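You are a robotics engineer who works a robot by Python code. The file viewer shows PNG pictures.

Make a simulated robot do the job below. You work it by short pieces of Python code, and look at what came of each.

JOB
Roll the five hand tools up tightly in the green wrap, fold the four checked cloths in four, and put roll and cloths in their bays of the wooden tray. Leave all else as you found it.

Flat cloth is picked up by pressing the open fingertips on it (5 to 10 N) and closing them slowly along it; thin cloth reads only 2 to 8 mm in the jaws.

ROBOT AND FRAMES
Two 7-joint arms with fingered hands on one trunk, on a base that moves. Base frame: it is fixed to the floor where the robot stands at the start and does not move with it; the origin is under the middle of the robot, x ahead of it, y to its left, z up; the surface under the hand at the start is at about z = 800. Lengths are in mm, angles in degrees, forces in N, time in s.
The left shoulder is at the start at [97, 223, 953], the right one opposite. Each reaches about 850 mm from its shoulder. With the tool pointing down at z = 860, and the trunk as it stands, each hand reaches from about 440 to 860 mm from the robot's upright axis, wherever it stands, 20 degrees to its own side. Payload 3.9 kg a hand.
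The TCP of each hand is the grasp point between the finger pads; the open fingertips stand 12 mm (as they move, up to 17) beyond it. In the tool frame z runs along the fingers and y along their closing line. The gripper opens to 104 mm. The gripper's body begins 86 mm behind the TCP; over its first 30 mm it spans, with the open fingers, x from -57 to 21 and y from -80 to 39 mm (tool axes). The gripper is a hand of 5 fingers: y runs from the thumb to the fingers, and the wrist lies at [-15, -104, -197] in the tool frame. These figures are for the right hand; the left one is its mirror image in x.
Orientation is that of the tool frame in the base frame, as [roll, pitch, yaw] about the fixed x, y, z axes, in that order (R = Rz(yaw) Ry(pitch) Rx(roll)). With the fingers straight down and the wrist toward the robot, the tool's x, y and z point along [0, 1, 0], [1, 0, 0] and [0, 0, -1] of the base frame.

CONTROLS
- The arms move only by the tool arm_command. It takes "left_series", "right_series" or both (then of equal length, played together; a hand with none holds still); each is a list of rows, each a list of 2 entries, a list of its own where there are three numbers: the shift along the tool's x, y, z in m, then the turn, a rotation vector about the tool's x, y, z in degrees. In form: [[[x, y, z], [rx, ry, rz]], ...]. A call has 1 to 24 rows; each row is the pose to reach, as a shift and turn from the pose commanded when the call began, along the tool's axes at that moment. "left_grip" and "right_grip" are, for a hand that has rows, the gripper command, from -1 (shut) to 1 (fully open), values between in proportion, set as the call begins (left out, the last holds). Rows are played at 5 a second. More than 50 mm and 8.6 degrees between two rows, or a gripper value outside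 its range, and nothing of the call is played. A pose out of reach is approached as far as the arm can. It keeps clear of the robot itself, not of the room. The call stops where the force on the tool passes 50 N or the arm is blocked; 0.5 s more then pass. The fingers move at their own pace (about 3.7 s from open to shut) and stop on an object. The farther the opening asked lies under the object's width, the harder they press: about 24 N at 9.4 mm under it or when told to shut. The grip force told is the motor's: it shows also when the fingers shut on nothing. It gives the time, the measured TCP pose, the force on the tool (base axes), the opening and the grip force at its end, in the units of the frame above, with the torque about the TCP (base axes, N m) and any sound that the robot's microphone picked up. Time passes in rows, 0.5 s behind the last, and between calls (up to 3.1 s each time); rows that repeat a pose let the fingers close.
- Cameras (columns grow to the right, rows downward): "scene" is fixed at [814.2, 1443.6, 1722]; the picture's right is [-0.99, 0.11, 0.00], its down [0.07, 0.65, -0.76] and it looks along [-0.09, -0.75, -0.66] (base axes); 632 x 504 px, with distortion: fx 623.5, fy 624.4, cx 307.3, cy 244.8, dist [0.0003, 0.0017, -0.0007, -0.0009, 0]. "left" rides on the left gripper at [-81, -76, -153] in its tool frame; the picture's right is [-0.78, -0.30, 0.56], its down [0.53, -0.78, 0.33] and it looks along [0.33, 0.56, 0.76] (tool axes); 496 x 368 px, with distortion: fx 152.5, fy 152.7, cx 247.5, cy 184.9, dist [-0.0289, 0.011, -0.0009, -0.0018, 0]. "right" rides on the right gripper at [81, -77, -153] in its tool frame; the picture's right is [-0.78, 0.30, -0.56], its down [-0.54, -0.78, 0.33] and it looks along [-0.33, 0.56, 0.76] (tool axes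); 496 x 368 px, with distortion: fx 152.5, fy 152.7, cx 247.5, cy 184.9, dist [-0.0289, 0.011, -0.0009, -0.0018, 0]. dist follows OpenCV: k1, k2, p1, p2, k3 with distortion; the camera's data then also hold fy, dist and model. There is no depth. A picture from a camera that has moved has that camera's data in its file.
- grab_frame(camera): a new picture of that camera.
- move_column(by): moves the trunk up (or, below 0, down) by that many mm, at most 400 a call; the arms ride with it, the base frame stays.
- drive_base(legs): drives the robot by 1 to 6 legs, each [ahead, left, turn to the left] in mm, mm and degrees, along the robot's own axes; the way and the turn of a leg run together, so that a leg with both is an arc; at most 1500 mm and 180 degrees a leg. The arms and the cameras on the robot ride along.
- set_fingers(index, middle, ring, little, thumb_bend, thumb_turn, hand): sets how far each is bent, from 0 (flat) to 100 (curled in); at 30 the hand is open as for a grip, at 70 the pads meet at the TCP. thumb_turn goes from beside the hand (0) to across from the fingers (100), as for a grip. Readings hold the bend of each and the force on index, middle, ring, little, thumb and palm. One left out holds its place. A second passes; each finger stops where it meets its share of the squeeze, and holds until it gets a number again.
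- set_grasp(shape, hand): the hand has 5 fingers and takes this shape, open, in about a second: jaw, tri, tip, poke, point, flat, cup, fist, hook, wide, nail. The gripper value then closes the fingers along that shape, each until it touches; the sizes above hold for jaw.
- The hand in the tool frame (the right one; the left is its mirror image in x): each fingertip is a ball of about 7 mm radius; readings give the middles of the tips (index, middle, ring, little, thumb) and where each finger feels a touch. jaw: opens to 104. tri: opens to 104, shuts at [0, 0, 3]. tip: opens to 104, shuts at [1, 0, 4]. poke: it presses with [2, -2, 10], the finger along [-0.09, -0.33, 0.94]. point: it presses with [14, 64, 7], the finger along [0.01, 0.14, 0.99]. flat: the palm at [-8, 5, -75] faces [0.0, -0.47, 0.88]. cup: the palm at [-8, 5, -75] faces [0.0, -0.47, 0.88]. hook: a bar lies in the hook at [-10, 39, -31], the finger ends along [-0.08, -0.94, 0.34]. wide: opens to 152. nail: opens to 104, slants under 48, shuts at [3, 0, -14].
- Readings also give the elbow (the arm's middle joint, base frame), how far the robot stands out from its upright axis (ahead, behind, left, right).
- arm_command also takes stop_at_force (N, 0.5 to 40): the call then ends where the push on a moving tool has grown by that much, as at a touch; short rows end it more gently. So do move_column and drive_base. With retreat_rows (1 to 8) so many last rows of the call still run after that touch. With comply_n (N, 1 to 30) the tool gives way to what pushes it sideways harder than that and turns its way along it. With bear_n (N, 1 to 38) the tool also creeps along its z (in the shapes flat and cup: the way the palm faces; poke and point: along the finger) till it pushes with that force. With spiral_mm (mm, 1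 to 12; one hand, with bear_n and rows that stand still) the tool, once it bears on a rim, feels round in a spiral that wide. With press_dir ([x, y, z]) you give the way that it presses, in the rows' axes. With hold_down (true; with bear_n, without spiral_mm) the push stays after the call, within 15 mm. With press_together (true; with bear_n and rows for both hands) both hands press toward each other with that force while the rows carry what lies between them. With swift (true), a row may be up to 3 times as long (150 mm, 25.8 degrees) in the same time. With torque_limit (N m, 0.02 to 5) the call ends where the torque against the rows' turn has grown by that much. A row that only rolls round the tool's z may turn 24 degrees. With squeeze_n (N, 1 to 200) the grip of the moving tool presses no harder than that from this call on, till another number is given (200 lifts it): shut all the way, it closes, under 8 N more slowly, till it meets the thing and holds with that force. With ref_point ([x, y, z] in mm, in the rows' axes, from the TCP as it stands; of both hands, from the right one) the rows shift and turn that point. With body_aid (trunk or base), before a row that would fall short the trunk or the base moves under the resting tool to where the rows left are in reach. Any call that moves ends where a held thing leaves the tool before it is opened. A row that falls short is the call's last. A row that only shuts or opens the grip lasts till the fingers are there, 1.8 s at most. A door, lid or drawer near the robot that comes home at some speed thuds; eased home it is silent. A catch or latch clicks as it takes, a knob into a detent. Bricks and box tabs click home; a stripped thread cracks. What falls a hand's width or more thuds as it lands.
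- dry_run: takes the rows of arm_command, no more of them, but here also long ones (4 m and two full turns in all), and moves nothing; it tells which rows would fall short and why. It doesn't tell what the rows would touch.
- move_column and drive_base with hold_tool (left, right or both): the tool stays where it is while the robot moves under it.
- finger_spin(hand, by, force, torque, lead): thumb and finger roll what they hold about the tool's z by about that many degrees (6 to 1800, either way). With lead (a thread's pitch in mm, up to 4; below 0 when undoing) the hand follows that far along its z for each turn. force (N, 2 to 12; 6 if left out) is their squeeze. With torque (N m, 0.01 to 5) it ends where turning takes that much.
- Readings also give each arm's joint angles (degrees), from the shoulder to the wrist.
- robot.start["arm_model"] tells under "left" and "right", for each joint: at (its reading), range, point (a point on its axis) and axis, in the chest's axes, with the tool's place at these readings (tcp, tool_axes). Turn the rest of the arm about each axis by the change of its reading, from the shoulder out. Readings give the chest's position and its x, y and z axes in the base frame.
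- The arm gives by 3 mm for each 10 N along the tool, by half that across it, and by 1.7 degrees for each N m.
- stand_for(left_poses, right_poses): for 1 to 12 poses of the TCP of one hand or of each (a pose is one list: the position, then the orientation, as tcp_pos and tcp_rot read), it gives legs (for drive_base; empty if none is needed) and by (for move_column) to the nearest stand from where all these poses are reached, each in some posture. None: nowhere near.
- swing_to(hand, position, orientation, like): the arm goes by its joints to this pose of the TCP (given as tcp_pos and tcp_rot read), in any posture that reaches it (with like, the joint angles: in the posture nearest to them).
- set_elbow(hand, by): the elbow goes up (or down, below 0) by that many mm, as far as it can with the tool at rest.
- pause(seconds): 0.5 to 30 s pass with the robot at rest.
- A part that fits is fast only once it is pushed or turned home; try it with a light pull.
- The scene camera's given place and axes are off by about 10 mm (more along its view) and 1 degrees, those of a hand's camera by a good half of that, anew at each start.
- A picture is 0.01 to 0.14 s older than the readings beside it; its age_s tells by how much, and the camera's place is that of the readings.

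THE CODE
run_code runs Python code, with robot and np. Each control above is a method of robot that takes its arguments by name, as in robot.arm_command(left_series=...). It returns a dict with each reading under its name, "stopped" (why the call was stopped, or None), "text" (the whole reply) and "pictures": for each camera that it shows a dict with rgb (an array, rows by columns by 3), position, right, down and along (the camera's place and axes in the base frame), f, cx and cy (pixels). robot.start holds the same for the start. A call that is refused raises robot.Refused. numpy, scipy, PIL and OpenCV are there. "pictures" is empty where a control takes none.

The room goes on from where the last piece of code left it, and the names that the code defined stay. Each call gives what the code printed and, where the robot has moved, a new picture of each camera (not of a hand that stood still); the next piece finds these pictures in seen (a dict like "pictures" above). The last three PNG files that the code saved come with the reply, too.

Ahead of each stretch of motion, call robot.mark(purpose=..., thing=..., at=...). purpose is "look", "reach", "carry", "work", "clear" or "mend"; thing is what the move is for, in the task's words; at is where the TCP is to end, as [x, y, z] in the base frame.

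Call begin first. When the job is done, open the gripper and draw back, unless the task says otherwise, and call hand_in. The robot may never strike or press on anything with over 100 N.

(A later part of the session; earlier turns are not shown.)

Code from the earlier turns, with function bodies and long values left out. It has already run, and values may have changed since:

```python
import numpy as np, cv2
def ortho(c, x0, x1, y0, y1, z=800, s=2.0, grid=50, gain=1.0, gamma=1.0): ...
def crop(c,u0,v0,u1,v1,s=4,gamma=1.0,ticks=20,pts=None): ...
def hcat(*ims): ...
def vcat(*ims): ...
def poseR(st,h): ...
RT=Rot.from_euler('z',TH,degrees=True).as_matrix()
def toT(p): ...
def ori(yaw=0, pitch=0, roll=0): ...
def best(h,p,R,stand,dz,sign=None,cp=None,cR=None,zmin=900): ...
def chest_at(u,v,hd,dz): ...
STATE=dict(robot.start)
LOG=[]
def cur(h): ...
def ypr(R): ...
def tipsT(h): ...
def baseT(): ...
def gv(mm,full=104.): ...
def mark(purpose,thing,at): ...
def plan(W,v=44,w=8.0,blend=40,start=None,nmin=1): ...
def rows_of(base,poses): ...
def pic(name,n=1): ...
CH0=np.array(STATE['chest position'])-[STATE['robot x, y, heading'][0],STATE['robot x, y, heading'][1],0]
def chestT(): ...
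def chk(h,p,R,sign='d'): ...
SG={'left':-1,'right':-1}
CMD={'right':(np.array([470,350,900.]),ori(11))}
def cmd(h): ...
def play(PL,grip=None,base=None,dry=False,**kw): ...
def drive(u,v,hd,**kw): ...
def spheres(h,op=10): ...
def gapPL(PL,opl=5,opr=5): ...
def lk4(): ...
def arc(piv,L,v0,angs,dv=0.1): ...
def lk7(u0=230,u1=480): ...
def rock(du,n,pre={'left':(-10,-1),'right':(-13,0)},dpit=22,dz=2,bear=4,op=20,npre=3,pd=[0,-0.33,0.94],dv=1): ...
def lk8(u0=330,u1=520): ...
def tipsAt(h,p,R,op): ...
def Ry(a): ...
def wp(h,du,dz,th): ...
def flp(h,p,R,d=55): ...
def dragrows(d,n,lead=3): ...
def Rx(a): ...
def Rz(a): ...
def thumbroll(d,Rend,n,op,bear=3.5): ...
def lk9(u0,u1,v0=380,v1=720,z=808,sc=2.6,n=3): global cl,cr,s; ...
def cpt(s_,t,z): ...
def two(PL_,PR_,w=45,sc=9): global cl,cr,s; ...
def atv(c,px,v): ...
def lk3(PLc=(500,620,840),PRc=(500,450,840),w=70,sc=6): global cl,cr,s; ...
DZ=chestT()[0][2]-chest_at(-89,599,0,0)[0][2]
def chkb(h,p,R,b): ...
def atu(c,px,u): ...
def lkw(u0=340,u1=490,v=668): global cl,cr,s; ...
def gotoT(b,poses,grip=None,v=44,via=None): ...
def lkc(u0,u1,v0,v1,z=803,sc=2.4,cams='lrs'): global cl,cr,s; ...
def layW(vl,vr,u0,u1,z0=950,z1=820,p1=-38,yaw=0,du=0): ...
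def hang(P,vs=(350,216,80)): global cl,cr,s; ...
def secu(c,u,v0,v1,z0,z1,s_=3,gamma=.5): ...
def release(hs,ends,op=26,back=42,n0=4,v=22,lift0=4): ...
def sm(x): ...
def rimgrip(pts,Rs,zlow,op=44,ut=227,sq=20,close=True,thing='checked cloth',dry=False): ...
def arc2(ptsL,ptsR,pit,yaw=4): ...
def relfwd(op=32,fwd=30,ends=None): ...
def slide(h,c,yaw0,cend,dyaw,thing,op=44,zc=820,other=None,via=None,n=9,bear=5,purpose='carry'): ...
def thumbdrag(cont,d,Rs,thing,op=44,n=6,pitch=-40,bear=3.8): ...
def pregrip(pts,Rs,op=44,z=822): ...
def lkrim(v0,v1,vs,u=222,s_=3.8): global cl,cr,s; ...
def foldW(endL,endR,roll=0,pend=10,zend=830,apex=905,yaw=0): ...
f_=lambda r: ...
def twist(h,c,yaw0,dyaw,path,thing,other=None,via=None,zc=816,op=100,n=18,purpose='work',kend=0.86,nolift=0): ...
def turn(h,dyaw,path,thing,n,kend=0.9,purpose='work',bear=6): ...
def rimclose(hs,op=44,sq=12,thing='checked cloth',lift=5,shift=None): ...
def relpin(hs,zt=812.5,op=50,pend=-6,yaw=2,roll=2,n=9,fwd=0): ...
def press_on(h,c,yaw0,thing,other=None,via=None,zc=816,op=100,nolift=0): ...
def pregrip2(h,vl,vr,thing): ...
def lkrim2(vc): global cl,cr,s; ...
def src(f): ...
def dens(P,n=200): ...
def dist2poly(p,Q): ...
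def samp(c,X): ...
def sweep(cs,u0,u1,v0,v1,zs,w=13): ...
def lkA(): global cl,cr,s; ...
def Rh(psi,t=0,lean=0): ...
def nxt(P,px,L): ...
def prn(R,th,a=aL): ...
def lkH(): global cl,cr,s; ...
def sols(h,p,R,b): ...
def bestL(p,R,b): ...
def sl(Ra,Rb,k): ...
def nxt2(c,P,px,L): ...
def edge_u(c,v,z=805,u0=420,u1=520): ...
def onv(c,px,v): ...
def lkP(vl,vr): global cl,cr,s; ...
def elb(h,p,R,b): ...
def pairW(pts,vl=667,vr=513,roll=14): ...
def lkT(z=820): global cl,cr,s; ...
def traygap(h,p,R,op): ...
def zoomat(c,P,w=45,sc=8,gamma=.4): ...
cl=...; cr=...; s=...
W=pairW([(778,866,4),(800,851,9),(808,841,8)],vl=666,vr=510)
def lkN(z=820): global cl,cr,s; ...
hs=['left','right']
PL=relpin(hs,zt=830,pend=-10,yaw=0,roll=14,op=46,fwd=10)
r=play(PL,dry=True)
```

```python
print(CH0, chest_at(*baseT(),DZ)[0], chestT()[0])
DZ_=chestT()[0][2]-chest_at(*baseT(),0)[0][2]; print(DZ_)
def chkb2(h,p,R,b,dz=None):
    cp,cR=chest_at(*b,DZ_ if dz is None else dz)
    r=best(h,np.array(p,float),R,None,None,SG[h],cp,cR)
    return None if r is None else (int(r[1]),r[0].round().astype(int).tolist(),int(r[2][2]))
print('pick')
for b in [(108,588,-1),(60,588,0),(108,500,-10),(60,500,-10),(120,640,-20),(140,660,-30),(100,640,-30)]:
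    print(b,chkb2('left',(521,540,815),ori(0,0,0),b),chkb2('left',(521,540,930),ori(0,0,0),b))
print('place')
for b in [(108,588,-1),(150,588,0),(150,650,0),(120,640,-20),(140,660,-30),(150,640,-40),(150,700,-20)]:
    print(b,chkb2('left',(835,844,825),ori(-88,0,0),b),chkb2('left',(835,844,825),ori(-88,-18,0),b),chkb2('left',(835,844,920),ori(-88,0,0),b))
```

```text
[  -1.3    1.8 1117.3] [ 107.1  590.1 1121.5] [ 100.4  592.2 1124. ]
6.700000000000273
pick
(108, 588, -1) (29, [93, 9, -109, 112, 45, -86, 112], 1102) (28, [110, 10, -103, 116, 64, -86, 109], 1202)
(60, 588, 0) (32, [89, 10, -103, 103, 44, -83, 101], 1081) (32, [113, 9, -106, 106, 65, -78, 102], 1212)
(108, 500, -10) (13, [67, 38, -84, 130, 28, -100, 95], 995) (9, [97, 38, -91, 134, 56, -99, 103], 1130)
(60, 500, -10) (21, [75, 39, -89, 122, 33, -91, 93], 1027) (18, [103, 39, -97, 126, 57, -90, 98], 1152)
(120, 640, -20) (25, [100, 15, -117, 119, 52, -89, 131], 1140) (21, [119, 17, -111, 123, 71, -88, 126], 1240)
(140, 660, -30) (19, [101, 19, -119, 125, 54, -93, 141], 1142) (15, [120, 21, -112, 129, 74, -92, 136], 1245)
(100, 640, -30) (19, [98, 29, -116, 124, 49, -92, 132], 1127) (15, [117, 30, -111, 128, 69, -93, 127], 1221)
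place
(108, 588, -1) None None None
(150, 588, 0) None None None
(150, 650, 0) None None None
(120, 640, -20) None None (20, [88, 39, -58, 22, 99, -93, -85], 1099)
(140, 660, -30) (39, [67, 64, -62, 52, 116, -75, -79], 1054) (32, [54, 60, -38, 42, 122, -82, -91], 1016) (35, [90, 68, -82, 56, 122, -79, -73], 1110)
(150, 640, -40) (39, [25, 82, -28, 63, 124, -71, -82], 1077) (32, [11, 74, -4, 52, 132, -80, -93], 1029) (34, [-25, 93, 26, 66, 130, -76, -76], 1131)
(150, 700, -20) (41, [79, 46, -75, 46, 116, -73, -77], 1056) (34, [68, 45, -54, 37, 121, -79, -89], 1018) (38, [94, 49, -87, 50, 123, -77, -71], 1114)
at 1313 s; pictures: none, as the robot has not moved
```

```python
b=(132,668,-30)
for P,R in (((521,540,815),ori(0,0,0)),((521,540,930),ori(0,0,0)),((680,700,930),ori(-45,0,0)),((837,870,920),ori(-88,0,0)),((837,844,822),ori(-88,0,0)),((837,844,822),ori(-88,-20,0))):
    print(P,chkb2('left',P,R,b))
print(chkb2('right',(450,270,950),ori(30,-10,10),b))
b0=baseT(); dth=b0[2]-b[2]
poses={'left':(np.array([521,548,925.]),ori(0,-4,0)),'right':(np.array([450,265,960.]),ori(25,-12,10))}
W={}
for h,(p,R) in poses.items():
    q=Rz(dth)@(np.array(p,float)-np.array([b[0],b[1],0.]))+np.array([b0[0],b0[1],0.])
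    W[h]=[(q,Rz(dth)@R)]
W['left']=[(np.array([835,668,880.]),ori(0,-10,-14)),(np.array([770,675,935.]),ori(3,-10,-12))]+W['left']
W['right']=[(np.array([835,508,880.]),ori(0,-10,14)),(np.array([770,480,945.]),ori(5,-10,14))]+W['right']
PL=plan(W,v=40,start={h:cmd(h) for h in W}); print('gap',gapPL(PL,78,46),[min(traygap(h,a,c,50)[0] for a,c in PL[h]) for h in PL]); r=play(PL,dry=True)
print({h:W[h][-1][0] for h in W})
```

```text
(521, 540, 815) (21, [100, 19, -117, 123, 54, -93, 139], 1139)
(521, 540, 930) (17, [119, 21, -112, 126, 73, -92, 134], 1239)
(680, 700, 930) (23, [37, 57, -14, 121, 60, -87, 21], 974)
(837, 870, 920) (33, [100, 67, -99, 50, 131, -79, -80], 1129)
(837, 844, 822) (39, [69, 61, -64, 48, 115, -76, -80], 1053)
(837, 844, 822) (31, [62, 59, -53, 34, 133, -82, -96], 1028)
(41, [100, 63, -96, 103, 122, -49, -30], 1131)
gap (np.float64(30.4), 34, 34) [39.3, 34.2]
dry 12 every row is in reach
left fingertips at the last pose, as now bent (base frame): [[720.0, 483.0, 923.0], [717.0, 499.0, 923.0], [715.0, 515.0, 927.0], [713.0, 531.0, 939.0], [658.0, 477.0, 920.0]]
right fingertips at the last pose, as now bent (base frame): [[695.0, 215.0, 964.0], [705.0, 201.0, 961.0], [715.0, 188.0, 962.0], [726.0, 174.0, 971.0], [650.0, 175.0, 951.0]]
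{'left': array([506.7, 672.6, 925. ]), 'right': array([582.3, 390.8, 960. ])}
at 1313 s; pictures: scene
```

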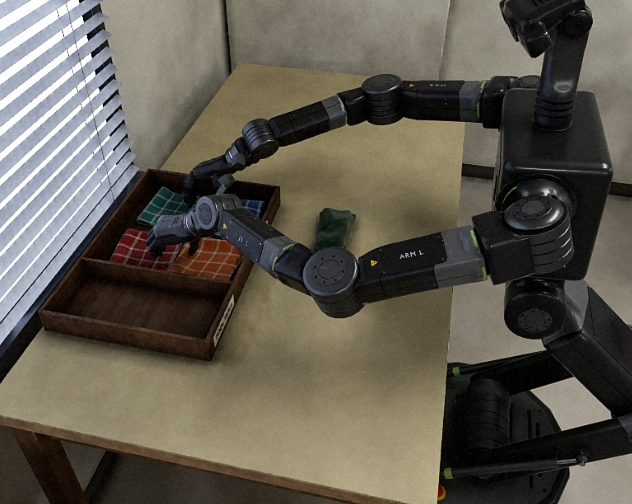

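```python
mark('clear','orange and blue checked cloths',PL['left'][-1][0])
play(PL,grip={'left':gv(78),'right':gv(46)})
print(toT(STATE['left_elbow']),toT(STATE['right_elbow']),STATE['stands out'])
s=pic('scene',8); cl=pic('left',6); cr=pic('right',6)
ortho(s,660,1040,400,940,z=815,s=2.2,gamma=.45,grid=20).save('a.png')
```

```text
left T [506.8 671.9 925. ] ypr [29.3 -4.   0. ] F [-0.1 -0.  -0.1] gap 78.0 gf 0.1 ff [0.1, 0.0, 0.0, 0.0, 0.1, 0.0] q [  96.   24.  -92.  127.   58. -115.  126.]
right T [581.8 390.1 960.9] ypr [ 54.1 -12.2  10.1] F [ 0.1 -0.8 -1. ] gap 45.8 gf 0.1 ff [0.0, 0.0, 0.0, 0.0, 0.1, 0.0] q [ 86.  65. -78. 104. 114. -51. -23.]
[ 448.5  927.  1126. ] [ 285.8   78.2 1102. ] [550.0, 400.0, 400.0, 580.0]
at 1316 s; pictures: scene, right, left, a.png
```

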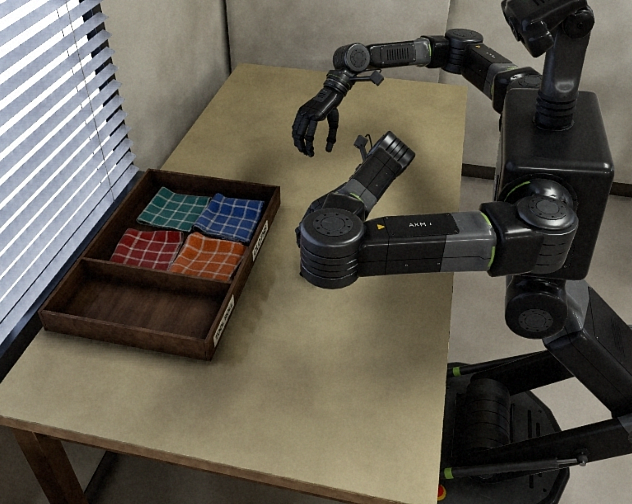

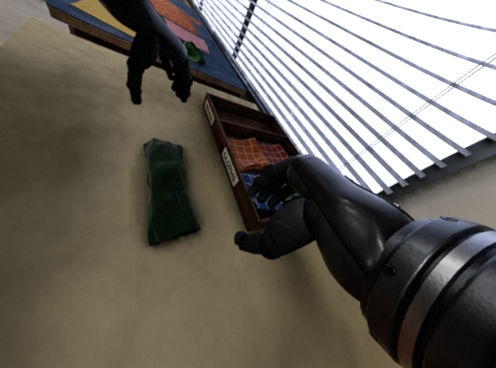

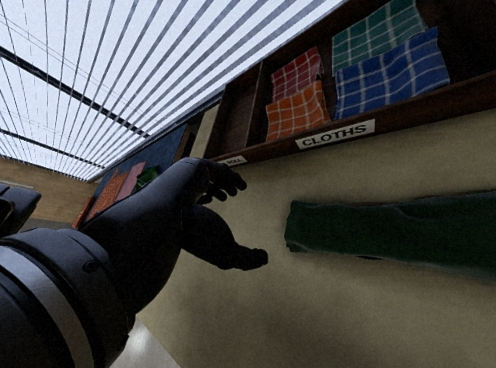

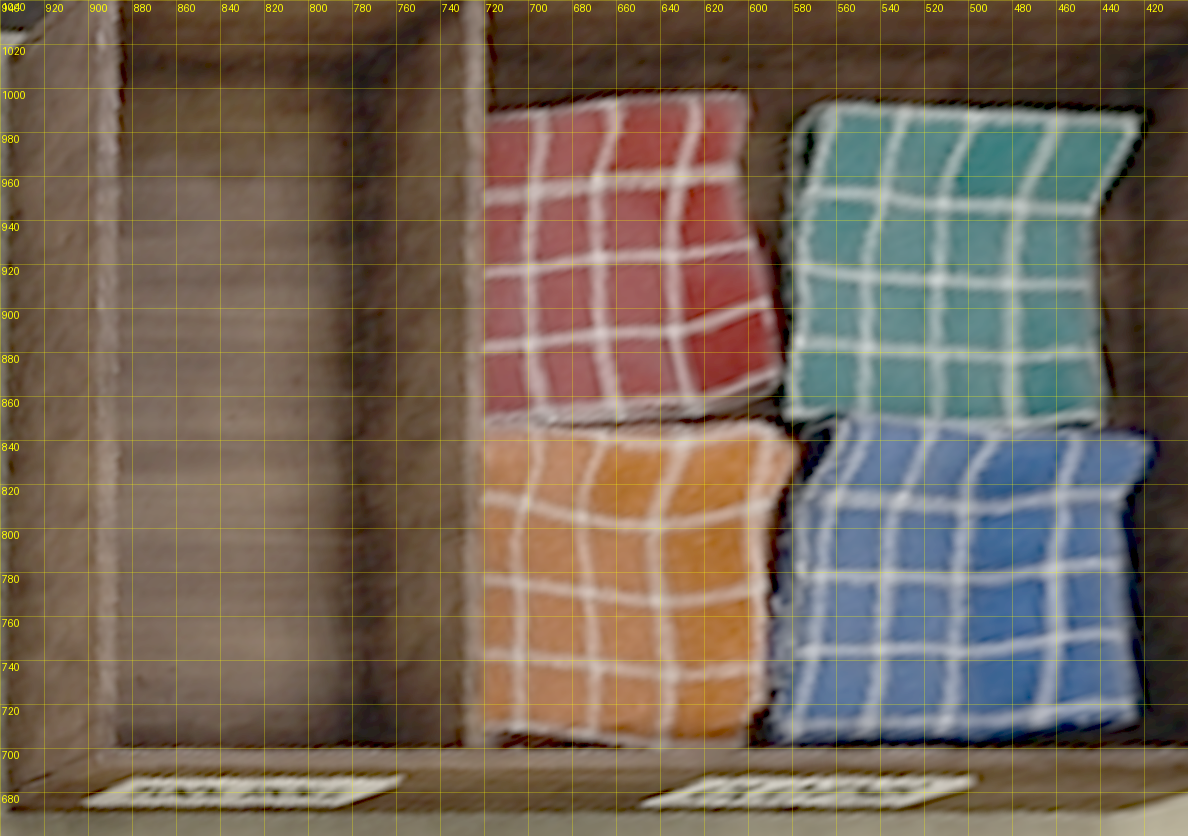

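```python
cl=pic('left',12); cr=pic('right',10); clA,crA=cl,cr
vcat(ortho(cl,450,600,400,700,z=812,s=4,gamma=.33,grid=20),ortho(cr,450,600,400,700,z=812,s=4,gamma=.4,grid=20)).save('a.png')
hcat(crop(cr,125,125,225,255,s=7,gamma=.38,ticks=0),crop(cl,270,170,496,300,s=4,gamma=.3,ticks=0)).save('b.png')
```

```text
at 1316 s; pictures: a.png, b.png
```

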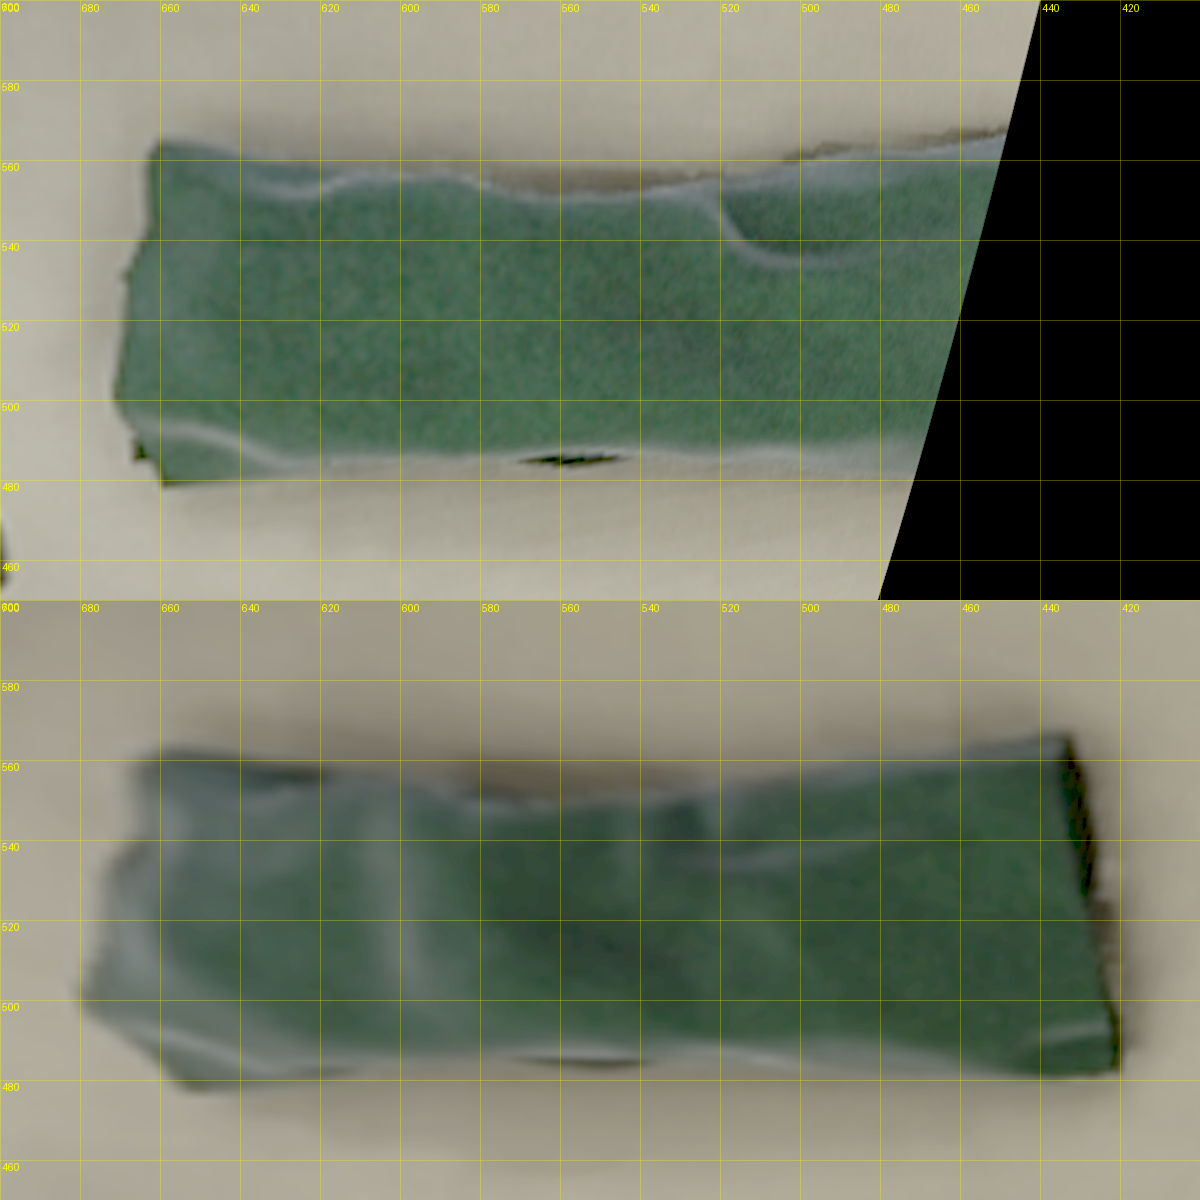

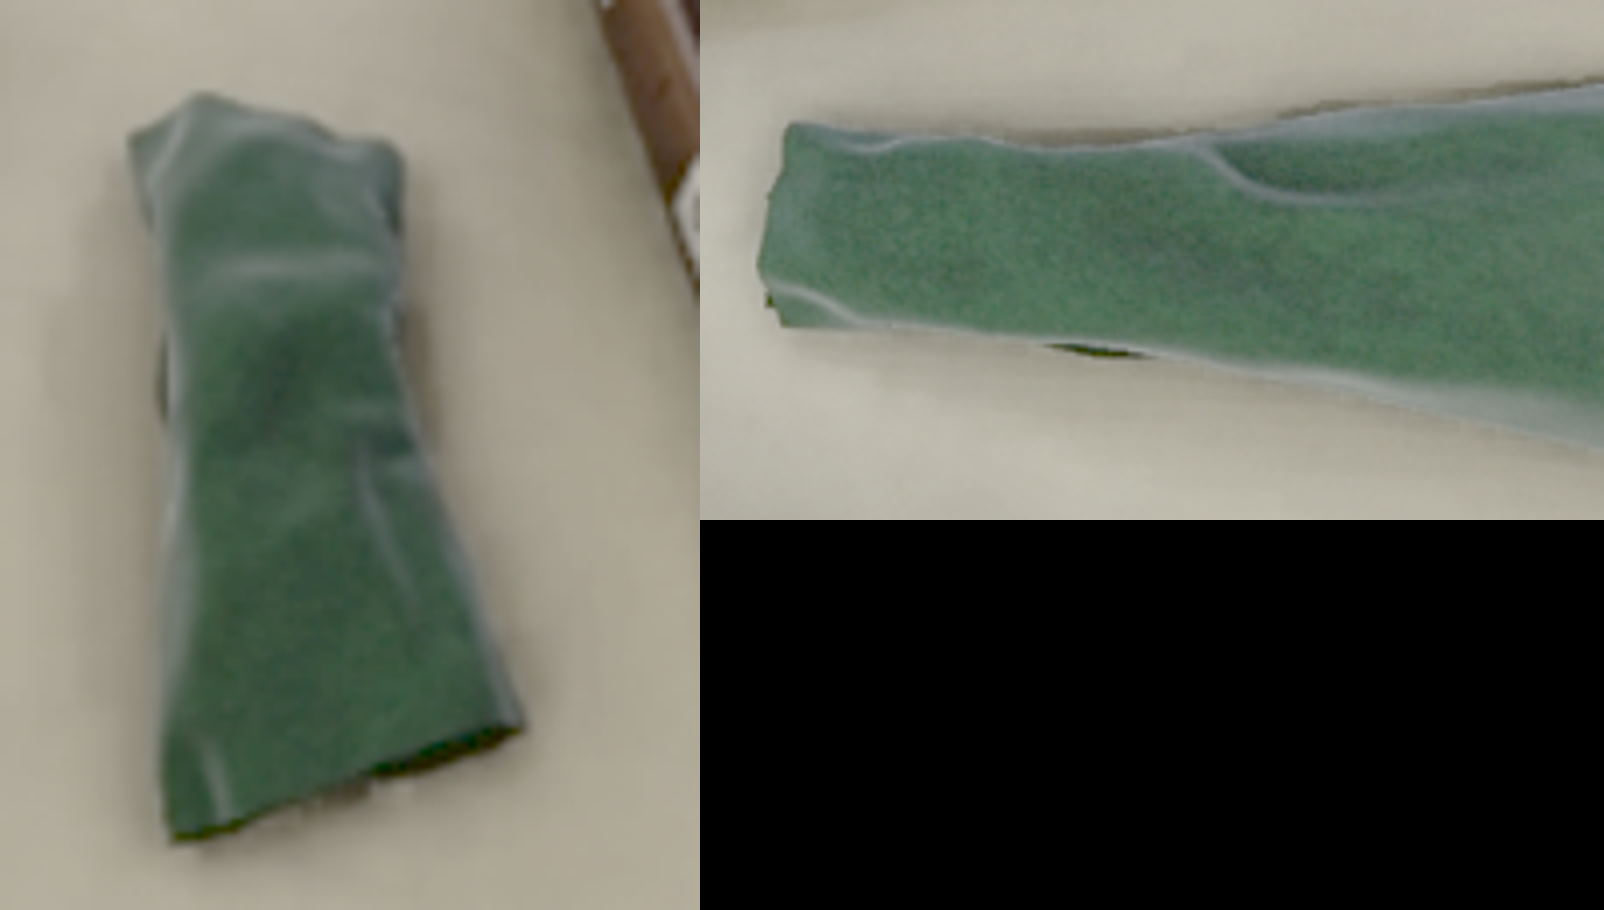

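```python
mark('reach','tool roll in the green wrap',(521,548,925))
drive(*b)
print(toT(STATE['left_elbow']),toT(STATE['right_elbow']))
s=pic('scene',8); cl=pic('left',12); cr=pic('right',10)
vcat(ortho(cl,450,600,400,700,z=812,s=4,gamma=.33,grid=20),ortho(cr,450,600,400,700,z=812,s=4,gamma=.4,grid=20)).save('a.png')
```

```text
left T [515.3 537.6 925.2] ypr [-0.6 -4.   0.1] F [-0.2 -0.2 -0.1] gap 78.0 gf 0.1 ff [0.0, 0.1, 0.0, 0.1, 0.0, 0.0] q [  96.   24.  -92.  127.   58. -115.  126.]
right T [440.5 256.1 959.9] ypr [ 24.2 -12.2  10.2] F [-0.6 -0.4 -1.3] gap 45.8 gf 0.0 ff [0.0, 0.1, 0.0, 0.0, 0.0, 0.0] q [ 86.  65. -78. 104. 114. -51. -23.]
base [129.5 672.  -31.1]
[ 592.6  787.7 1126. ] [  29.2  133.5 1102. ]
at 1318 s; pictures: scene, right, left, a.png
```

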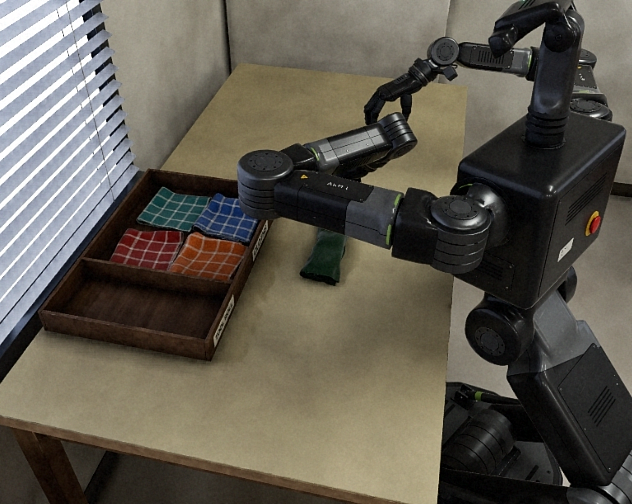

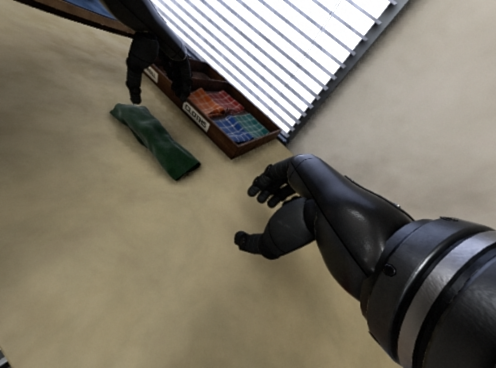

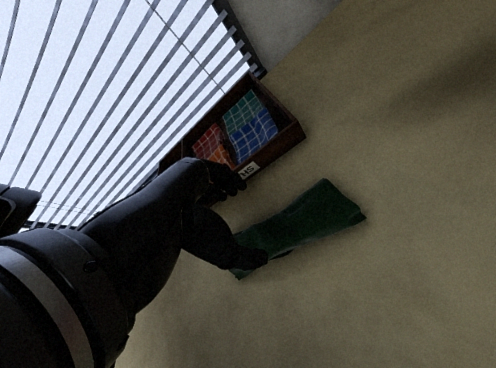

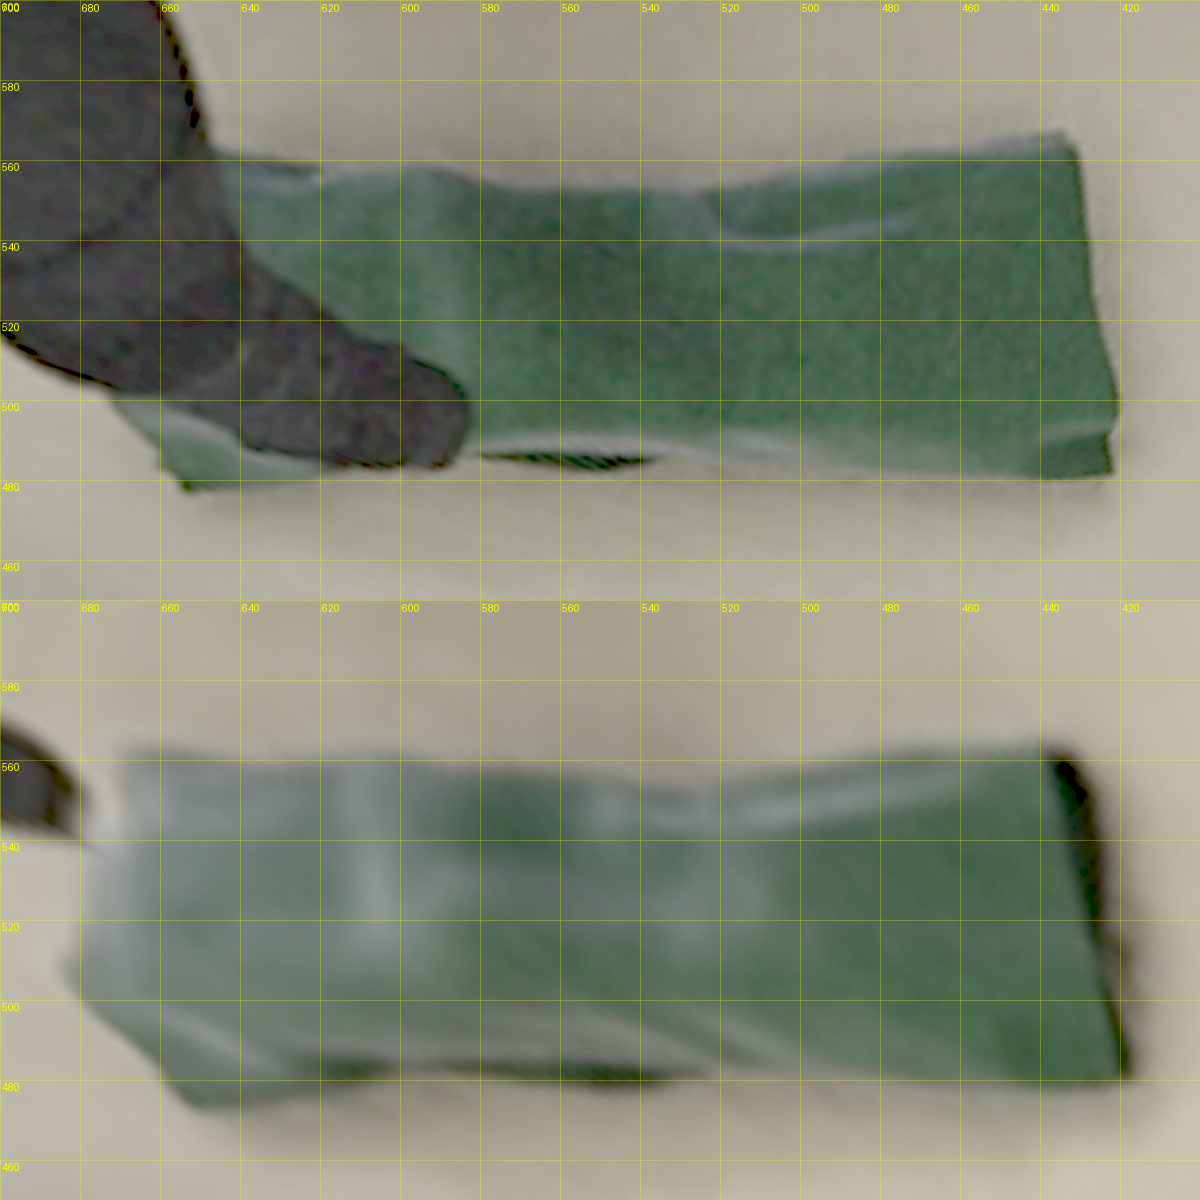

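```python
for i,l in enumerate(LOG):
    if 'left_finger_gap' in l and 'time_s' in l:
        for h in ('left','right'):
            g=l.get(h+'_finger_gap'); gf=l.get(h+'_grip_force')
            if g is not None and 8<g<60 and gf and gf>2.5:
                print(i,round(l['time_s']),h,'gap',g,'gf',gf,'F',l.get(h+'_wrist_force'),'T',(RT.T@np.array(l.get(h+'_torque'))).round(2),toT(l[h+'_tcp_pos']).round(),np.round(ypr(RT.T@poseR(l,h))),l.get(h+'_finger forces'))
```

```text
6. 426. 818.] [3. 0. 2.] [8.0, 5.4, 0.1, 0.0, 11.0, 0.0]
202 427 left gap 33.9 gf 3.5 F [-0.1, 0.3, 1.6] T [-0.   0.1 -0. ] [522. 671. 813.] [ 1. -2. -3.] [0.1, 0.0, 0.0, 0.0, 0.0, 0.0]
245 523 left gap 46.9 gf 7.7 F [-0.6, 0.8, 1.1] T [-0. -0. -0.] [399. 604. 817.] [-17.  -3. -13.] [0.3, 0.0, 0.0, 0.1, 0.1, 0.0]
245 523 right gap 49.0 gf 7.8 F [0.5, -0.7, -0.2] T [ 0.  -0.  -0.1] [393. 497. 817.] [17. -3. 12.] [0.1, 0.4, 0.0, 0.0, 0.0, 0.0]
249 536 right gap 13.6 gf 11.1 F [0.5, -0.1, 2.1] T [ 0.1 -0.1 -0.1] [402. 498. 815.] [18. -3.  9.] [0.5, 0.1, 0.0, 0.0, 0.0, 0.0]
250 538 right gap 12.2 gf 10.8 F [-0.4, 0.2, -1.2] T [ 0.   0.1 -0.1] [417. 498. 870.] [18. -2.  9.] [0.0, 0.1, 0.0, 0.0, 0.1, 0.0]
262 576 right gap 11.9 gf 8.0 F [-0.5, -0.8, 4.3] T [0.1 0.  0. ] [319. 561. 818.] [ 8. -2.  5.] [0.0, 0.0, 0.0, 0.0, 0.1, 0.0]
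263 579 right gap 10.1 gf 7.6 F [-0.1, -0.1, -2.6] T [ 0.1 -0.1  0. ] [385. 575. 881.] [ 4. -2. 10.] [0.0, 0.0, 0.1, 0.1, 0.0, 0.1]
264 582 right gap 9.8 gf 8.1 F [0.0, -0.1, -0.6] T [-0.  0. -0.] [422. 570. 820.] [ 4. 20.  7.] [0.0, 0.0, 0.1, 0.0, 0.1, 0.0]
270 598 right gap 8.8 gf 13.5 F [-0.6, -0.6, 8.0] T [ 0.1 -0.   0. ] [345. 449. 811.] [18. -2.  4.] [0.0, 0.0, 0.1, 0.0, 0.1, 0.0]
280 624 left gap 11.9 gf 12.9 F [0.1, 0.3, 0.3] T [-0.  0.  0.] [387. 672. 824.] [-34.  -1. -15.] [6.6, 4.1, 1.0, 0.0, 12.2, 0.0]
280 624 right gap 13.6 gf 12.8 F [-0.4, -0.3, -0.1] T [ 0.1 -0.   0. ] [421. 409. 814.] [-5. -1.  5.] [6.9, 3.9, 1.8, 0.0, 12.5, 0.0]
281 628 left gap 11.2 gf 13.1 F [0.1, 0.1, -0.2] T [-0.  0.  0.] [504. 573. 836.] [-9. -1. -5.] [7.2, 3.8, 1.3, 0.1, 12.2, 0.1]
281 628 right gap 13.3 gf 12.3 F [-0.4, -0.5, -0.3] T [ 0.1 -0.   0. ] [439. 365. 885.] [ 9. -1.  5.] [6.1, 3.4, 2.2, 0.0, 11.6, 0.0]
282 630 left gap 10.1 gf 12.6 F [0.4, 0.3, 1.5] T [-0.1 -0.   0. ] [503. 570. 819.] [-14.  -1.  -5.] [7.3, 4.1, 1.6, 0.0, 12.7, 0.0]
282 630 right gap 13.3 gf 12.3 F [-0.2, -0.1, -0.6] T [ 0. -0.  0.] [439. 365. 885.] [ 9. -1.  5.] [6.1, 3.1, 2.4, 0.0, 11.6, 0.1]
283 634 right gap 12.9 gf 12.7 F [-0.3, -0.1, -0.5] T [ 0.  -0.1  0. ] [439. 365. 885.] [ 9. -1.  5.] [5.9, 3.2, 2.7, 0.0, 11.8, 0.0]
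284 636 right gap 12.9 gf 12.8 F [-0.5, -0.4, -0.7] T [ 0.1 -0.1  0. ] [439. 365. 885.] [ 9. -1.  5.] [5.9, 3.2, 2.6, 0.0, 11.8, 0.0]
285 643 left gap 25.9 gf 9.5 F [0.1, -0.8, 2.6] T [-0. -0.  0.] [305. 615. 817.] [-68.  -1.  -5.] [4.4, 2.2, 0.8, 0.0, 6.6, 0.1]
285 643 right gap 12.9 gf 13.0 F [-0.2, -0.2, -0.5] T [ 0. -0.  0.] [439. 365. 885.] [ 9. -1.  5.] [6.1, 3.2, 2.7, 0.0, 12.1, 0.0]
286 648 right gap 12.6 gf 12.7 F [-0.5, -0.5, -0.6] T [ 0.1 -0.1  0. ] [439. 365. 885.] [ 9. -1.  5.] [5.9, 3.1, 2.8, 0.0, 11.8, 0.1]
287 650 right gap 12.6 gf 13.2 F [-0.8, -0.5, -0.8] T [ 0.1 -0.1  0. ] [439. 365. 885.] [ 9. -1.  5.] [5.9, 3.2, 2.8, 0.0, 11.9, 0.0]
288 652 right gap 12.6 gf 13.0 F [-0.5, -0.3, -0.7] T [ 0.1 -0.1  0. ] [439. 365. 885.] [ 9. -1.  5.] [5.9, 3.1, 2.8, 0.0, 11.8, 0.1]
289 654 right gap 12.6 gf 12.8 F [-0.6, -0.4, -0.5] T [ 0.1 -0.1  0. ] [439. 365. 885.] [ 9. -1.  5.] [5.9, 3.1, 2.8, 0.1, 11.8, 0.1]
290 655 right gap 12.6 gf 12.8 F [-0.4, -0.2, -0.4] T [ 0.  -0.1  0. ] [439. 365. 885.] [ 9. -1.  5.] [5.4, 3.5, 2.4, 0.0, 11.4, 0.0]
291 658 right gap 12.6 gf 12.7 F [-0.1, -0.3, -0.4] T [ 0.1 -0.   0. ] [425. 320. 895.] [15. -1.  5.] [5.4, 3.5, 2.5, 0.1, 11.4, 0.0]
292 660 right gap 11.9 gf 13.2 F [-0.5, -0.4, -0.3] T [ 0.1 -0.1  0. ] [425. 320. 895.] [15. -1.  5.] [5.8, 3.4, 2.2, 0.0, 11.4, 0.1]
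293 661 right gap 11.9 gf 13.1 F [-0.4, -0.4, -0.7] T [ 0.1 -0.1  0. ] [425. 320. 895.] [15. -1.  5.] [5.8, 3.4, 2.2, 0.0, 11.5, 0.0]
294 662 right gap 11.9 gf 13.2 F [-0.4, -0.4, -0.4] T [ 0.1 -0.   0. ] [425. 320. 895.] [15. -1.  5.] [5.8, 3.4, 2.2, 0.0, 11.4, 0.0]
295 665 right gap 11.9 gf 12.6 F [-0.4, -0.1, -0.3] T [ 0.  -0.1  0. ] [425. 320. 895.] [15. -1.  5.] [5.9, 3.4, 2.1, 0.1, 11.4, 0.0]
296 666 right gap 11.9 gf 12.6 F [-0.3, -0.5, -0.5] T [ 0.1 -0.   0. ] [425. 320. 895.] [15. -1.  5.] [5.8, 3.4, 2.1, 0.0, 11.5, 0.1]
297 667 right gap 11.9 gf 13.3 F [-0.1, -0.5, -0.1] T [0.1 0.  0. ] [425. 320. 895.] [15. -1.  5.] [5.7, 3.4, 2.2, 0.0, 11.3, 0.0]
298 669 left gap 10.8 gf 14.4 F [0.1, -0.1, 0.2] T [0. 0. 0.] [314. 637. 815.] [-61.  -1.   0.] [7.5, 4.8, 1.6, 0.1, 13.6, 0.0]
298 669 right gap 11.9 gf 12.7 F [-0.2, -0.3, -0.5] T [ 0.1 -0.   0. ] [425. 320. 895.] [15. -1.  5.] [5.8, 3.5, 2.2, 0.0, 11.5, 0.1]
299 670 left gap 10.8 gf 14.0 F [0.2, 0.1, -0.8] T [-0.  0. -0.] [315. 637. 835.] [-61.  -1.   0.] [7.3, 4.8, 1.7, 0.0, 13.7, 0.1]
299 670 right gap 12.6 gf 13.2 F [-0.2, -0.3, -0.2] T [ 0.1 -0.   0. ] [425. 320. 895.] [15. -1.  5.] [6.2, 3.2, 2.4, 0.0, 11.8, 0.1]
300 672 left gap 10.8 gf 14.4 F [0.1, 0.0, -0.4] T [-0.  0.  0.] [442. 570. 825.] [-22.  -1.   0.] [7.2, 5.0, 2.0, 0.0, 14.1, 0.0]
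300 672 right gap 12.6 gf 13.1 F [-0.2, -0.4, 0.2] T [0. 0. 0.] [425. 320. 895.] [15. -1.  5.] [6.2, 3.2, 2.4, 0.1, 11.8, 0.0]
301 674 left gap 10.5 gf 14.9 F [0.0, 0.3, 1.0] T [0. 0. 0.] [441. 570. 814.] [-22.  -1.   1.] [8.3, 4.7, 2.0, 0.0, 15.1, 0.1]
301 674 right gap 12.6 gf 13.4 F [-0.7, -0.6, -0.4] T [ 0.1 -0.1  0. ] [425. 320. 895.] [15. -1.  5.] [6.3, 3.1, 2.4, 0.0, 11.8, 0.1]
302 675 right gap 12.6 gf 12.8 F [-0.4, -0.5, -0.2] T [ 0.1 -0.   0. ] [425. 320. 895.] [15. -1.  5.] [6.2, 3.1, 2.4, 0.0, 11.8, 0.1]
303 677 right gap 12.6 gf 13.2 F [-0.5, -0.5, -0.5] T [ 0.1 -0.1  0. ] [425. 320. 895.] [15. -1.  5.] [6.2, 3.2, 2.4, 0.0, 11.9, 0.0]
304 678 right gap 12.6 gf 13.2 F [-0.3, -0.6, -0.5] T [ 0.1 -0.   0. ] [425. 320. 895.] [15. -1.  5.] [6.2, 2.7, 2.9, 0.0, 11.9, 0.0]
305 680 right gap 12.6 gf 13.1 F [-0.3, -0.6, -0.2] T [ 0.1 -0.   0. ] [425. 320. 895.] [15. -1.  5.] [6.2, 2.8, 2.9, 0.0, 11.9, 0.0]
306 682 right gap 12.6 gf 12.8 F [-0.3, -0.5, -0.5] T [ 0.1 -0.   0. ] [425. 320. 895.] [15. -1.  5.] [6.2, 2.7, 2.9, 0.0, 11.8, 0.1]
307 686 right gap 11.9 gf 13.0 F [-1.1, 0.0, -1.7] T [ 0.1 -0.2 -0.1] [368. 668. 829.] [ 29. -35.   5.] [6.1, 2.3, 2.8, 0.0, 11.5, 0.0]
308 687 right gap 11.2 gf 13.5 F [-1.3, 0.1, -1.6] T [ 0.1 -0.2 -0.1] [369. 668. 820.] [ 29. -35.   5.] [7.1, 4.1, 1.5, 0.0, 12.7, 0.0]
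309 690 right gap 10.1 gf 12.8 F [0.3, -1.1, 2.5] T [ 0.2 -0.2 -0.1] [331. 657. 818.] [ 29. -35.   5.] [9.1, 5.0, 2.0, 0.0, 16.3, 0.1]
310 692 right gap 10.1 gf 13.3 F [-0.3, -0.6, -0.4] T [ 0.1 -0.   0.1] [419. 370. 878.] [ 5. -3.  5.] [7.8, 4.1, 1.3, 0.0, 13.1, 0.1]
311 694 right gap 10.1 gf 12.9 F [-0.3, -0.3, -0.1] T [ 0. -0.  0.] [419. 370. 878.] [ 5. -3.  5.] [7.9, 3.9, 1.4, 0.1, 13.2, 0.0]
312 696 right gap 10.1 gf 12.8 F [-0.5, -0.3, -0.4] T [ 0.1 -0.1  0. ] [474. 482. 834.] [ 6. -4. 10.] [7.8, 4.0, 1.4, 0.0, 13.2, 0.0]
313 698 right gap 10.1 gf 12.6 F [-0.8, -0.6, 1.0] T [ 0.1 -0.1  0. ] [474. 483. 825.] [ 6. -4. 10.] [8.0, 3.9, 1.2, 0.0, 13.4, 0.0]
318 705 right gap 13.3 gf 11.7 F [-0.6, -0.3, 0.4] T [ 0.1 -0.   0.1] [417. 513. 816.] [-16.  -1.   0.] [6.1, 2.6, 1.9, 0.0, 10.7, 0.1]
319 707 right gap 12.6 gf 11.8 F [-0.6, -0.4, -0.1] T [ 0.1 -0.1  0. ] [479. 514. 843.] [ 1. -1.  0.] [6.3, 2.5, 1.8, 0.0, 10.6, 0.0]
320 708 right gap 12.6 gf 12.4 F [-1.0, -0.6, 0.2] T [ 0.1 -0.1  0.1] [480. 514. 840.] [ 1. -1.  0.] [6.5, 2.5, 1.9, 0.1, 11.0, 0.1]
335 738 right gap 19.2 gf 3.8 F [-1.5, 0.2, 0.9] T [ 0.  -0.2 -0. ] [418. 444. 821.] [  3. -34.   1.] [0.0, 0.0, 0.0, 0.0, 0.0, 0.0]
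358 788 right gap 22.8 gf 7.2 F [0.8, -0.6, 2.7] T [-0.  -0.   0.1] [419. 554. 813.] [-5. -1. -0.] [0.0, 0.1, 0.0, 0.0, 2.0, 0.1]
359 789 right gap 22.8 gf 7.4 F [-0.3, -0.8, -2.1] T [ 0.1 -0.   0.1] [414. 554. 880.] [-6. -1.  0.] [0.0, 0.0, 0.1, 0.0, 1.7, 0.0]
360 792 right gap 22.8 gf 7.7 F [0.5, -0.3, -1.2] T [0.  0.1 0. ] [399. 554. 895.] [-6. 22.  0.] [0.0, 0.0, 0.1, 0.0, 1.3, 0.0]
361 795 right gap 22.8 gf 7.1 F [-0.6, -0.7, -1.5] T [ 0.1 -0.1  0.1] [535. 555. 823.] [  2. -12.   2.] [0.1, 0.0, 0.0, 0.1, 1.1, 0.0]
362 797 right gap 22.8 gf 6.8 F [-1.4, -1.0, 0.1] T [ 0.1 -0.1  0.1] [534. 555. 820.] [  2. -20.   1.] [0.0, 0.0, 0.0, 0.1, 1.0, 0.1]
at 1318 s; pictures: none, as the robot has not moved
```

```python
for i in range(355,368):
    l=LOG[i]; h='right'
    if h+'_finger_gap' in l: print(i,round(l['time_s']),'gap',l[h+'_finger_gap'],'F',l.get(h+'_wrist_force'),'T',l.get(h+'_torque'),toT(l[h+'_tcp_pos']).round(),np.round(ypr(RT.T@poseR(l,h))),np.round([toT(t) for t in l[h+'_fingertips']]).astype(int).tolist() if h+'_fingertips' in l else None, l.get(h+'_touch'))
pts=[((519,540,860),ori(0,-1,0)),((519,540,813),ori(0,-1,0)),((519,540,870),ori(0,-1,0)),((560,590,925),ori(-12,0,0)),((620,670,930),ori(-30,0,0)),((690,750,930),ori(-50,0,0)),((770,830,930),ori(-72,0,0)),((837,870,915),ori(-88,8,0)),((837,860,860),ori(-89,0,0)),((837,840,826),ori(-89,-12,0)),((837,840,824),ori(-89,-20,0))]
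r=robot.dry_run(left_series=rows_of(cur('left'),[(np.array(p,float),R) for p,R in pts])); print(r['text'])
print([traygap('left',np.array(p,float),R,23) for p,R in pts])
print(traygap('left',np.array((837,860,830.)),ori(-89,-10,0),70),traygap('left',np.array((837,850,826.)),ori(-89,-10,0),70),traygap('left',np.array((837,840,826.)),ori(-89,-5,0),70))
```

```text
355 779 gap 76.6 F [-0.3, -0.7, -0.3] T [0.1, -0.07, 0.07] [418. 554. 856.] [-6. -1.  0.] [[-8, 46, 4], [-25, 39, 4], [-41, 35, 0], [-54, 30, -15], [14, -45, 3]] None
356 781 gap 77.3 F [0.1, -0.9, 0.3] T [0.07, -0.02, 0.05] [419. 554. 815.] [-5. -1. -0.] [[-8, 46, 4], [-25, 42, 4], [-41, 35, 0], [-54, 30, -15], [14, -45, 3]] None
357 785 gap 24.8 F [0.9, -0.7, 2.6] T [0.05, -0.06, 0.08] [419. 554. 813.] [-5. -1. -0.] [[-1, 19, 4], [-16, 15, 4], [-34, 16, 0], [-46, 1, -12], [9, -21, 3]] [None, None, None, None, [1.2, -22.4, 6.8]]
358 788 gap 22.8 F [0.8, -0.6, 2.7] T [-0.01, -0.03, 0.06] [419. 554. 813.] [-5. -1. -0.] [[0, 19, 4], [-16, 14, 4], [-34, 14, 0], [-45, 0, -13], [6, -20, 3]] [None, None, None, None, [1.1, -17.1, 2.6]]
359 789 gap 22.8 F [-0.3, -0.8, -2.1] T [0.1, -0.06, 0.06] [414. 554. 880.] [-6. -1.  0.] [[1, 17, 4], [-17, 13, 4], [-33, 13, 0], [-45, -1, -12], [6, -20, 3]] [None, None, None, None, [0.4, -15.5, 0.5]]
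360 792 gap 22.8 F [0.5, -0.3, -1.2] T [0.06, 0.08, 0.0] [399. 554. 895.] [-6. 22.  0.] [[1, 17, 4], [-17, 13, 4], [-33, 13, 0], [-45, -1, -12], [6, -20, 3]] [None, None, None, None, [-0.6, -15.5, 0.4]]
361 795 gap 22.8 F [-0.6, -0.7, -1.5] T [0.03, -0.08, 0.06] [535. 555. 823.] [  2. -12.   2.] [[1, 17, 4], [-15, 12, 3], [-33, 13, -1], [-45, -1, -12], [6, -20, 3]] [None, None, None, None, [0.1, -14.9, 0.8]]
362 797 gap 22.8 F [-1.4, -1.0, 0.1] T [0.06, -0.08, 0.1] [534. 555. 820.] [  2. -20.   1.] [[1, 17, 4], [-15, 12, 3], [-33, 13, -1], [-45, -1, -12], [6, -20, 3]] [None, None, None, None, [-0.4, -14.7, 0.5]]
363 799 gap 65.5 F [-0.7, -0.4, -0.5] T [0.06, -0.1, 0.05] [522. 556. 824.] [  2. -12.   1.] [[-7, 40, 4], [-21, 34, 4], [-38, 28, 1], [-53, 27, -11], [12, -38, 4]] None
364 802 gap 65.5 F [-0.4, -0.4, -0.6] T [0.06, -0.12, 0.03] [469. 330. 928.] [ 10. -15.   5.] [[-7, 40, 4], [-21, 34, 4], [-38, 28, 1], [-53, 26, -13], [12, -38, 4]] None
365 803 gap 38.1 F [-0.4, -0.5, -0.2] T [0.08, -0.07, 0.05] [402. 441. 873.] [-3. -1.  0.] [[-2, 27, 4], [-18, 21, 4], [-34, 18, 0], [-49, 14, -12], [8, -26, 4]] None
366 806 gap 38.1 F [-0.3, -0.3, -0.1] T [0.05, -0.05, 0.01] [406. 108. 873.] [-3. -1.  0.] [[-2, 27, 4], [-18, 21, 4], [-34, 18, 0], [-49, 14, -12], [8, -26, 4]] None
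367 807 gap 38.1 F [-0.1, -0.7, -0.2] T [0.09, -0.05, 0.04] [405.  92. 814.] [-3. -1.  0.] [[-2, 27, 4], [-18, 21, 4], [-34, 18, 0], [-49, 14, -12], [8, -26, 4]] None
every row is in reach
left fingertips at the last pose, as now bent (base frame): [[1038.0, 500.0, 835.0], [1054.0, 495.0, 835.0], [1071.0, 491.0, 839.0], [1085.0, 491.0, 853.0], [1069.0, 582.0, 804.0]]
[(117.7, 0, 2), (107.8, 0, 2), (120.9, 0, 1), (105.3, 0, 10), (69.2, 0, 5), (62.8, 0, 0), (71.2, 3, 0), (56.4, 4, 29), (21.9, 4, 30), (6.1, 4, 31), (-1.3, 4, 32)]
(-11.0, 4, 30) (-10.9, 4, 31) (-1.9, 4, 31)
at 1318 s; pictures: scene
```

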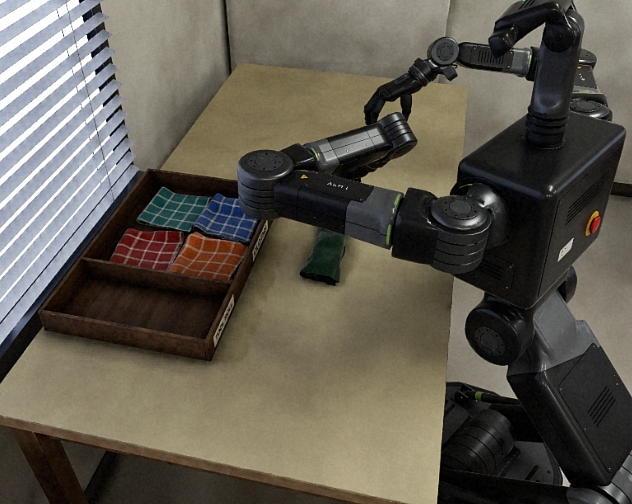

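```python
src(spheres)
print(spheres('left',23)[24:].round())
for op in (23,50,66):
    for pt in (0,-6,-12,-20):
        print(op,pt,[ (v,)+traygap('left',np.array((837,v,823.)),ori(-89,pt,0),op)[:3:1] for v in (815,825,835,845,855)])
```

```text
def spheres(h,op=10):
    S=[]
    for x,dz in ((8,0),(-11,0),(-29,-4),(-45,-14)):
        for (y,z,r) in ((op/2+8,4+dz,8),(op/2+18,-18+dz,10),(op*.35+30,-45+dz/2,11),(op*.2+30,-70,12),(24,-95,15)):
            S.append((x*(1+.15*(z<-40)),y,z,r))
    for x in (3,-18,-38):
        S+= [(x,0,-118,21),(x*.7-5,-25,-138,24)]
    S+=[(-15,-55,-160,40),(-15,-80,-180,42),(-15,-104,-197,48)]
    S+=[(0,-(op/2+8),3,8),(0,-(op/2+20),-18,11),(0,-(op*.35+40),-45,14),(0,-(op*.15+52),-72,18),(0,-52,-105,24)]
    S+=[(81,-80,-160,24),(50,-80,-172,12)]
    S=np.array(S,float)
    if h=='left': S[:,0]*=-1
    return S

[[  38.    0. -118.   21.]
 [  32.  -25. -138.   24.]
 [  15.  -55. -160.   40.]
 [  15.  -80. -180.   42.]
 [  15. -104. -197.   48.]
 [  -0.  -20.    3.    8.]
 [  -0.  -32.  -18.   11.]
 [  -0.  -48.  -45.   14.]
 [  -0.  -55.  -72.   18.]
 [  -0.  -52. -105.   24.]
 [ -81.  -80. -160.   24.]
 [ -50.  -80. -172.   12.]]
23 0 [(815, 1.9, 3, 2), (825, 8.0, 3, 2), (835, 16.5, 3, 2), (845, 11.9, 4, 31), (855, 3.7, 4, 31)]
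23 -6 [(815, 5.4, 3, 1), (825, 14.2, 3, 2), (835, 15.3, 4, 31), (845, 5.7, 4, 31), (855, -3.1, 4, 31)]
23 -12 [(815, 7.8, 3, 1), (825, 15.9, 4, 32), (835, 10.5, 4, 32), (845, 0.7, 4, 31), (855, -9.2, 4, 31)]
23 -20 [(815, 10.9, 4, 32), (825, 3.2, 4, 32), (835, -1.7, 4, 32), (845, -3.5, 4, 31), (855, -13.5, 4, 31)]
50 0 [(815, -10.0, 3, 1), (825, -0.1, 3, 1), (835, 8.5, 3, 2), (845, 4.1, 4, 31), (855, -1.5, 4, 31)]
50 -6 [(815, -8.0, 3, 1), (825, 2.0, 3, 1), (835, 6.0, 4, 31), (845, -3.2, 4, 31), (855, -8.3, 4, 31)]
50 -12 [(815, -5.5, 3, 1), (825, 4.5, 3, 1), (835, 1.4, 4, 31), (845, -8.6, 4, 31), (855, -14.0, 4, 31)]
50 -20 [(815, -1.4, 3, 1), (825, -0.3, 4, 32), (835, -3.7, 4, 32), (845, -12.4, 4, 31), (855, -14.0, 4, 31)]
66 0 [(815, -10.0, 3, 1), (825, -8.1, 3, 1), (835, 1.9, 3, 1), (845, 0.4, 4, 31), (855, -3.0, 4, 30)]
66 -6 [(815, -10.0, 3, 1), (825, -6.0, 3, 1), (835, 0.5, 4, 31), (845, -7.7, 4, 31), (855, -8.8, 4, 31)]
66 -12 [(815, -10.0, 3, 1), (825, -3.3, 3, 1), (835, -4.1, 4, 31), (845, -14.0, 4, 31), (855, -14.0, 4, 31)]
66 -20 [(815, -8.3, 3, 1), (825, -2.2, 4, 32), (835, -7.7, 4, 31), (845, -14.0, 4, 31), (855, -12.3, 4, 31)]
at 1318 s; pictures: none, as the robot has not moved
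```

```python
CMD.clear()
Rg=ori(0,-1,0)
W={'left':[(np.array([520,539,870.]),Rg),(np.array([520,539,817.]),Rg)]}
PL=plan(W,v=20,blend=20)
mark('reach','tool roll in the green wrap',(520,539,815))
play(PL)
print(tipsT('left'))
def lkR(P=None,w=70):
    global s,cl,cr
    s=pic('scene',6); cl=pic('left',10); cr=pic('right',8)
    P=cur('left')[0] if P is None else P
    hcat(crop(cl,150,130,450,368,s=3,gamma=.33,ticks=0),vcat(zoomat(cr,P,w=45,sc=5,gamma=.4),zoomat(s,P,w=55,sc=4,gamma=.45))).save('a.png')
lkR()
```

```text
left T [520.4 539.2 816.7] ypr [-0.1 -1.2 -0.1] F [-0.1  0.1 -0.1] gap 78.0 gf 0.0 ff [0.0, 0.0, 0.0, 0.0, 0.1, 0.1] q [  94.   23. -111.  122.   49.  -99.  135.]
[[566.6 533.4 813.8]
 [566.8 549.8 813.6]
 [566.8 567.6 817.7]
 [567.2 581.  831.5]
 [473.8 539.5 812.7]]
at 1320 s; pictures: scene, left, a.png
```

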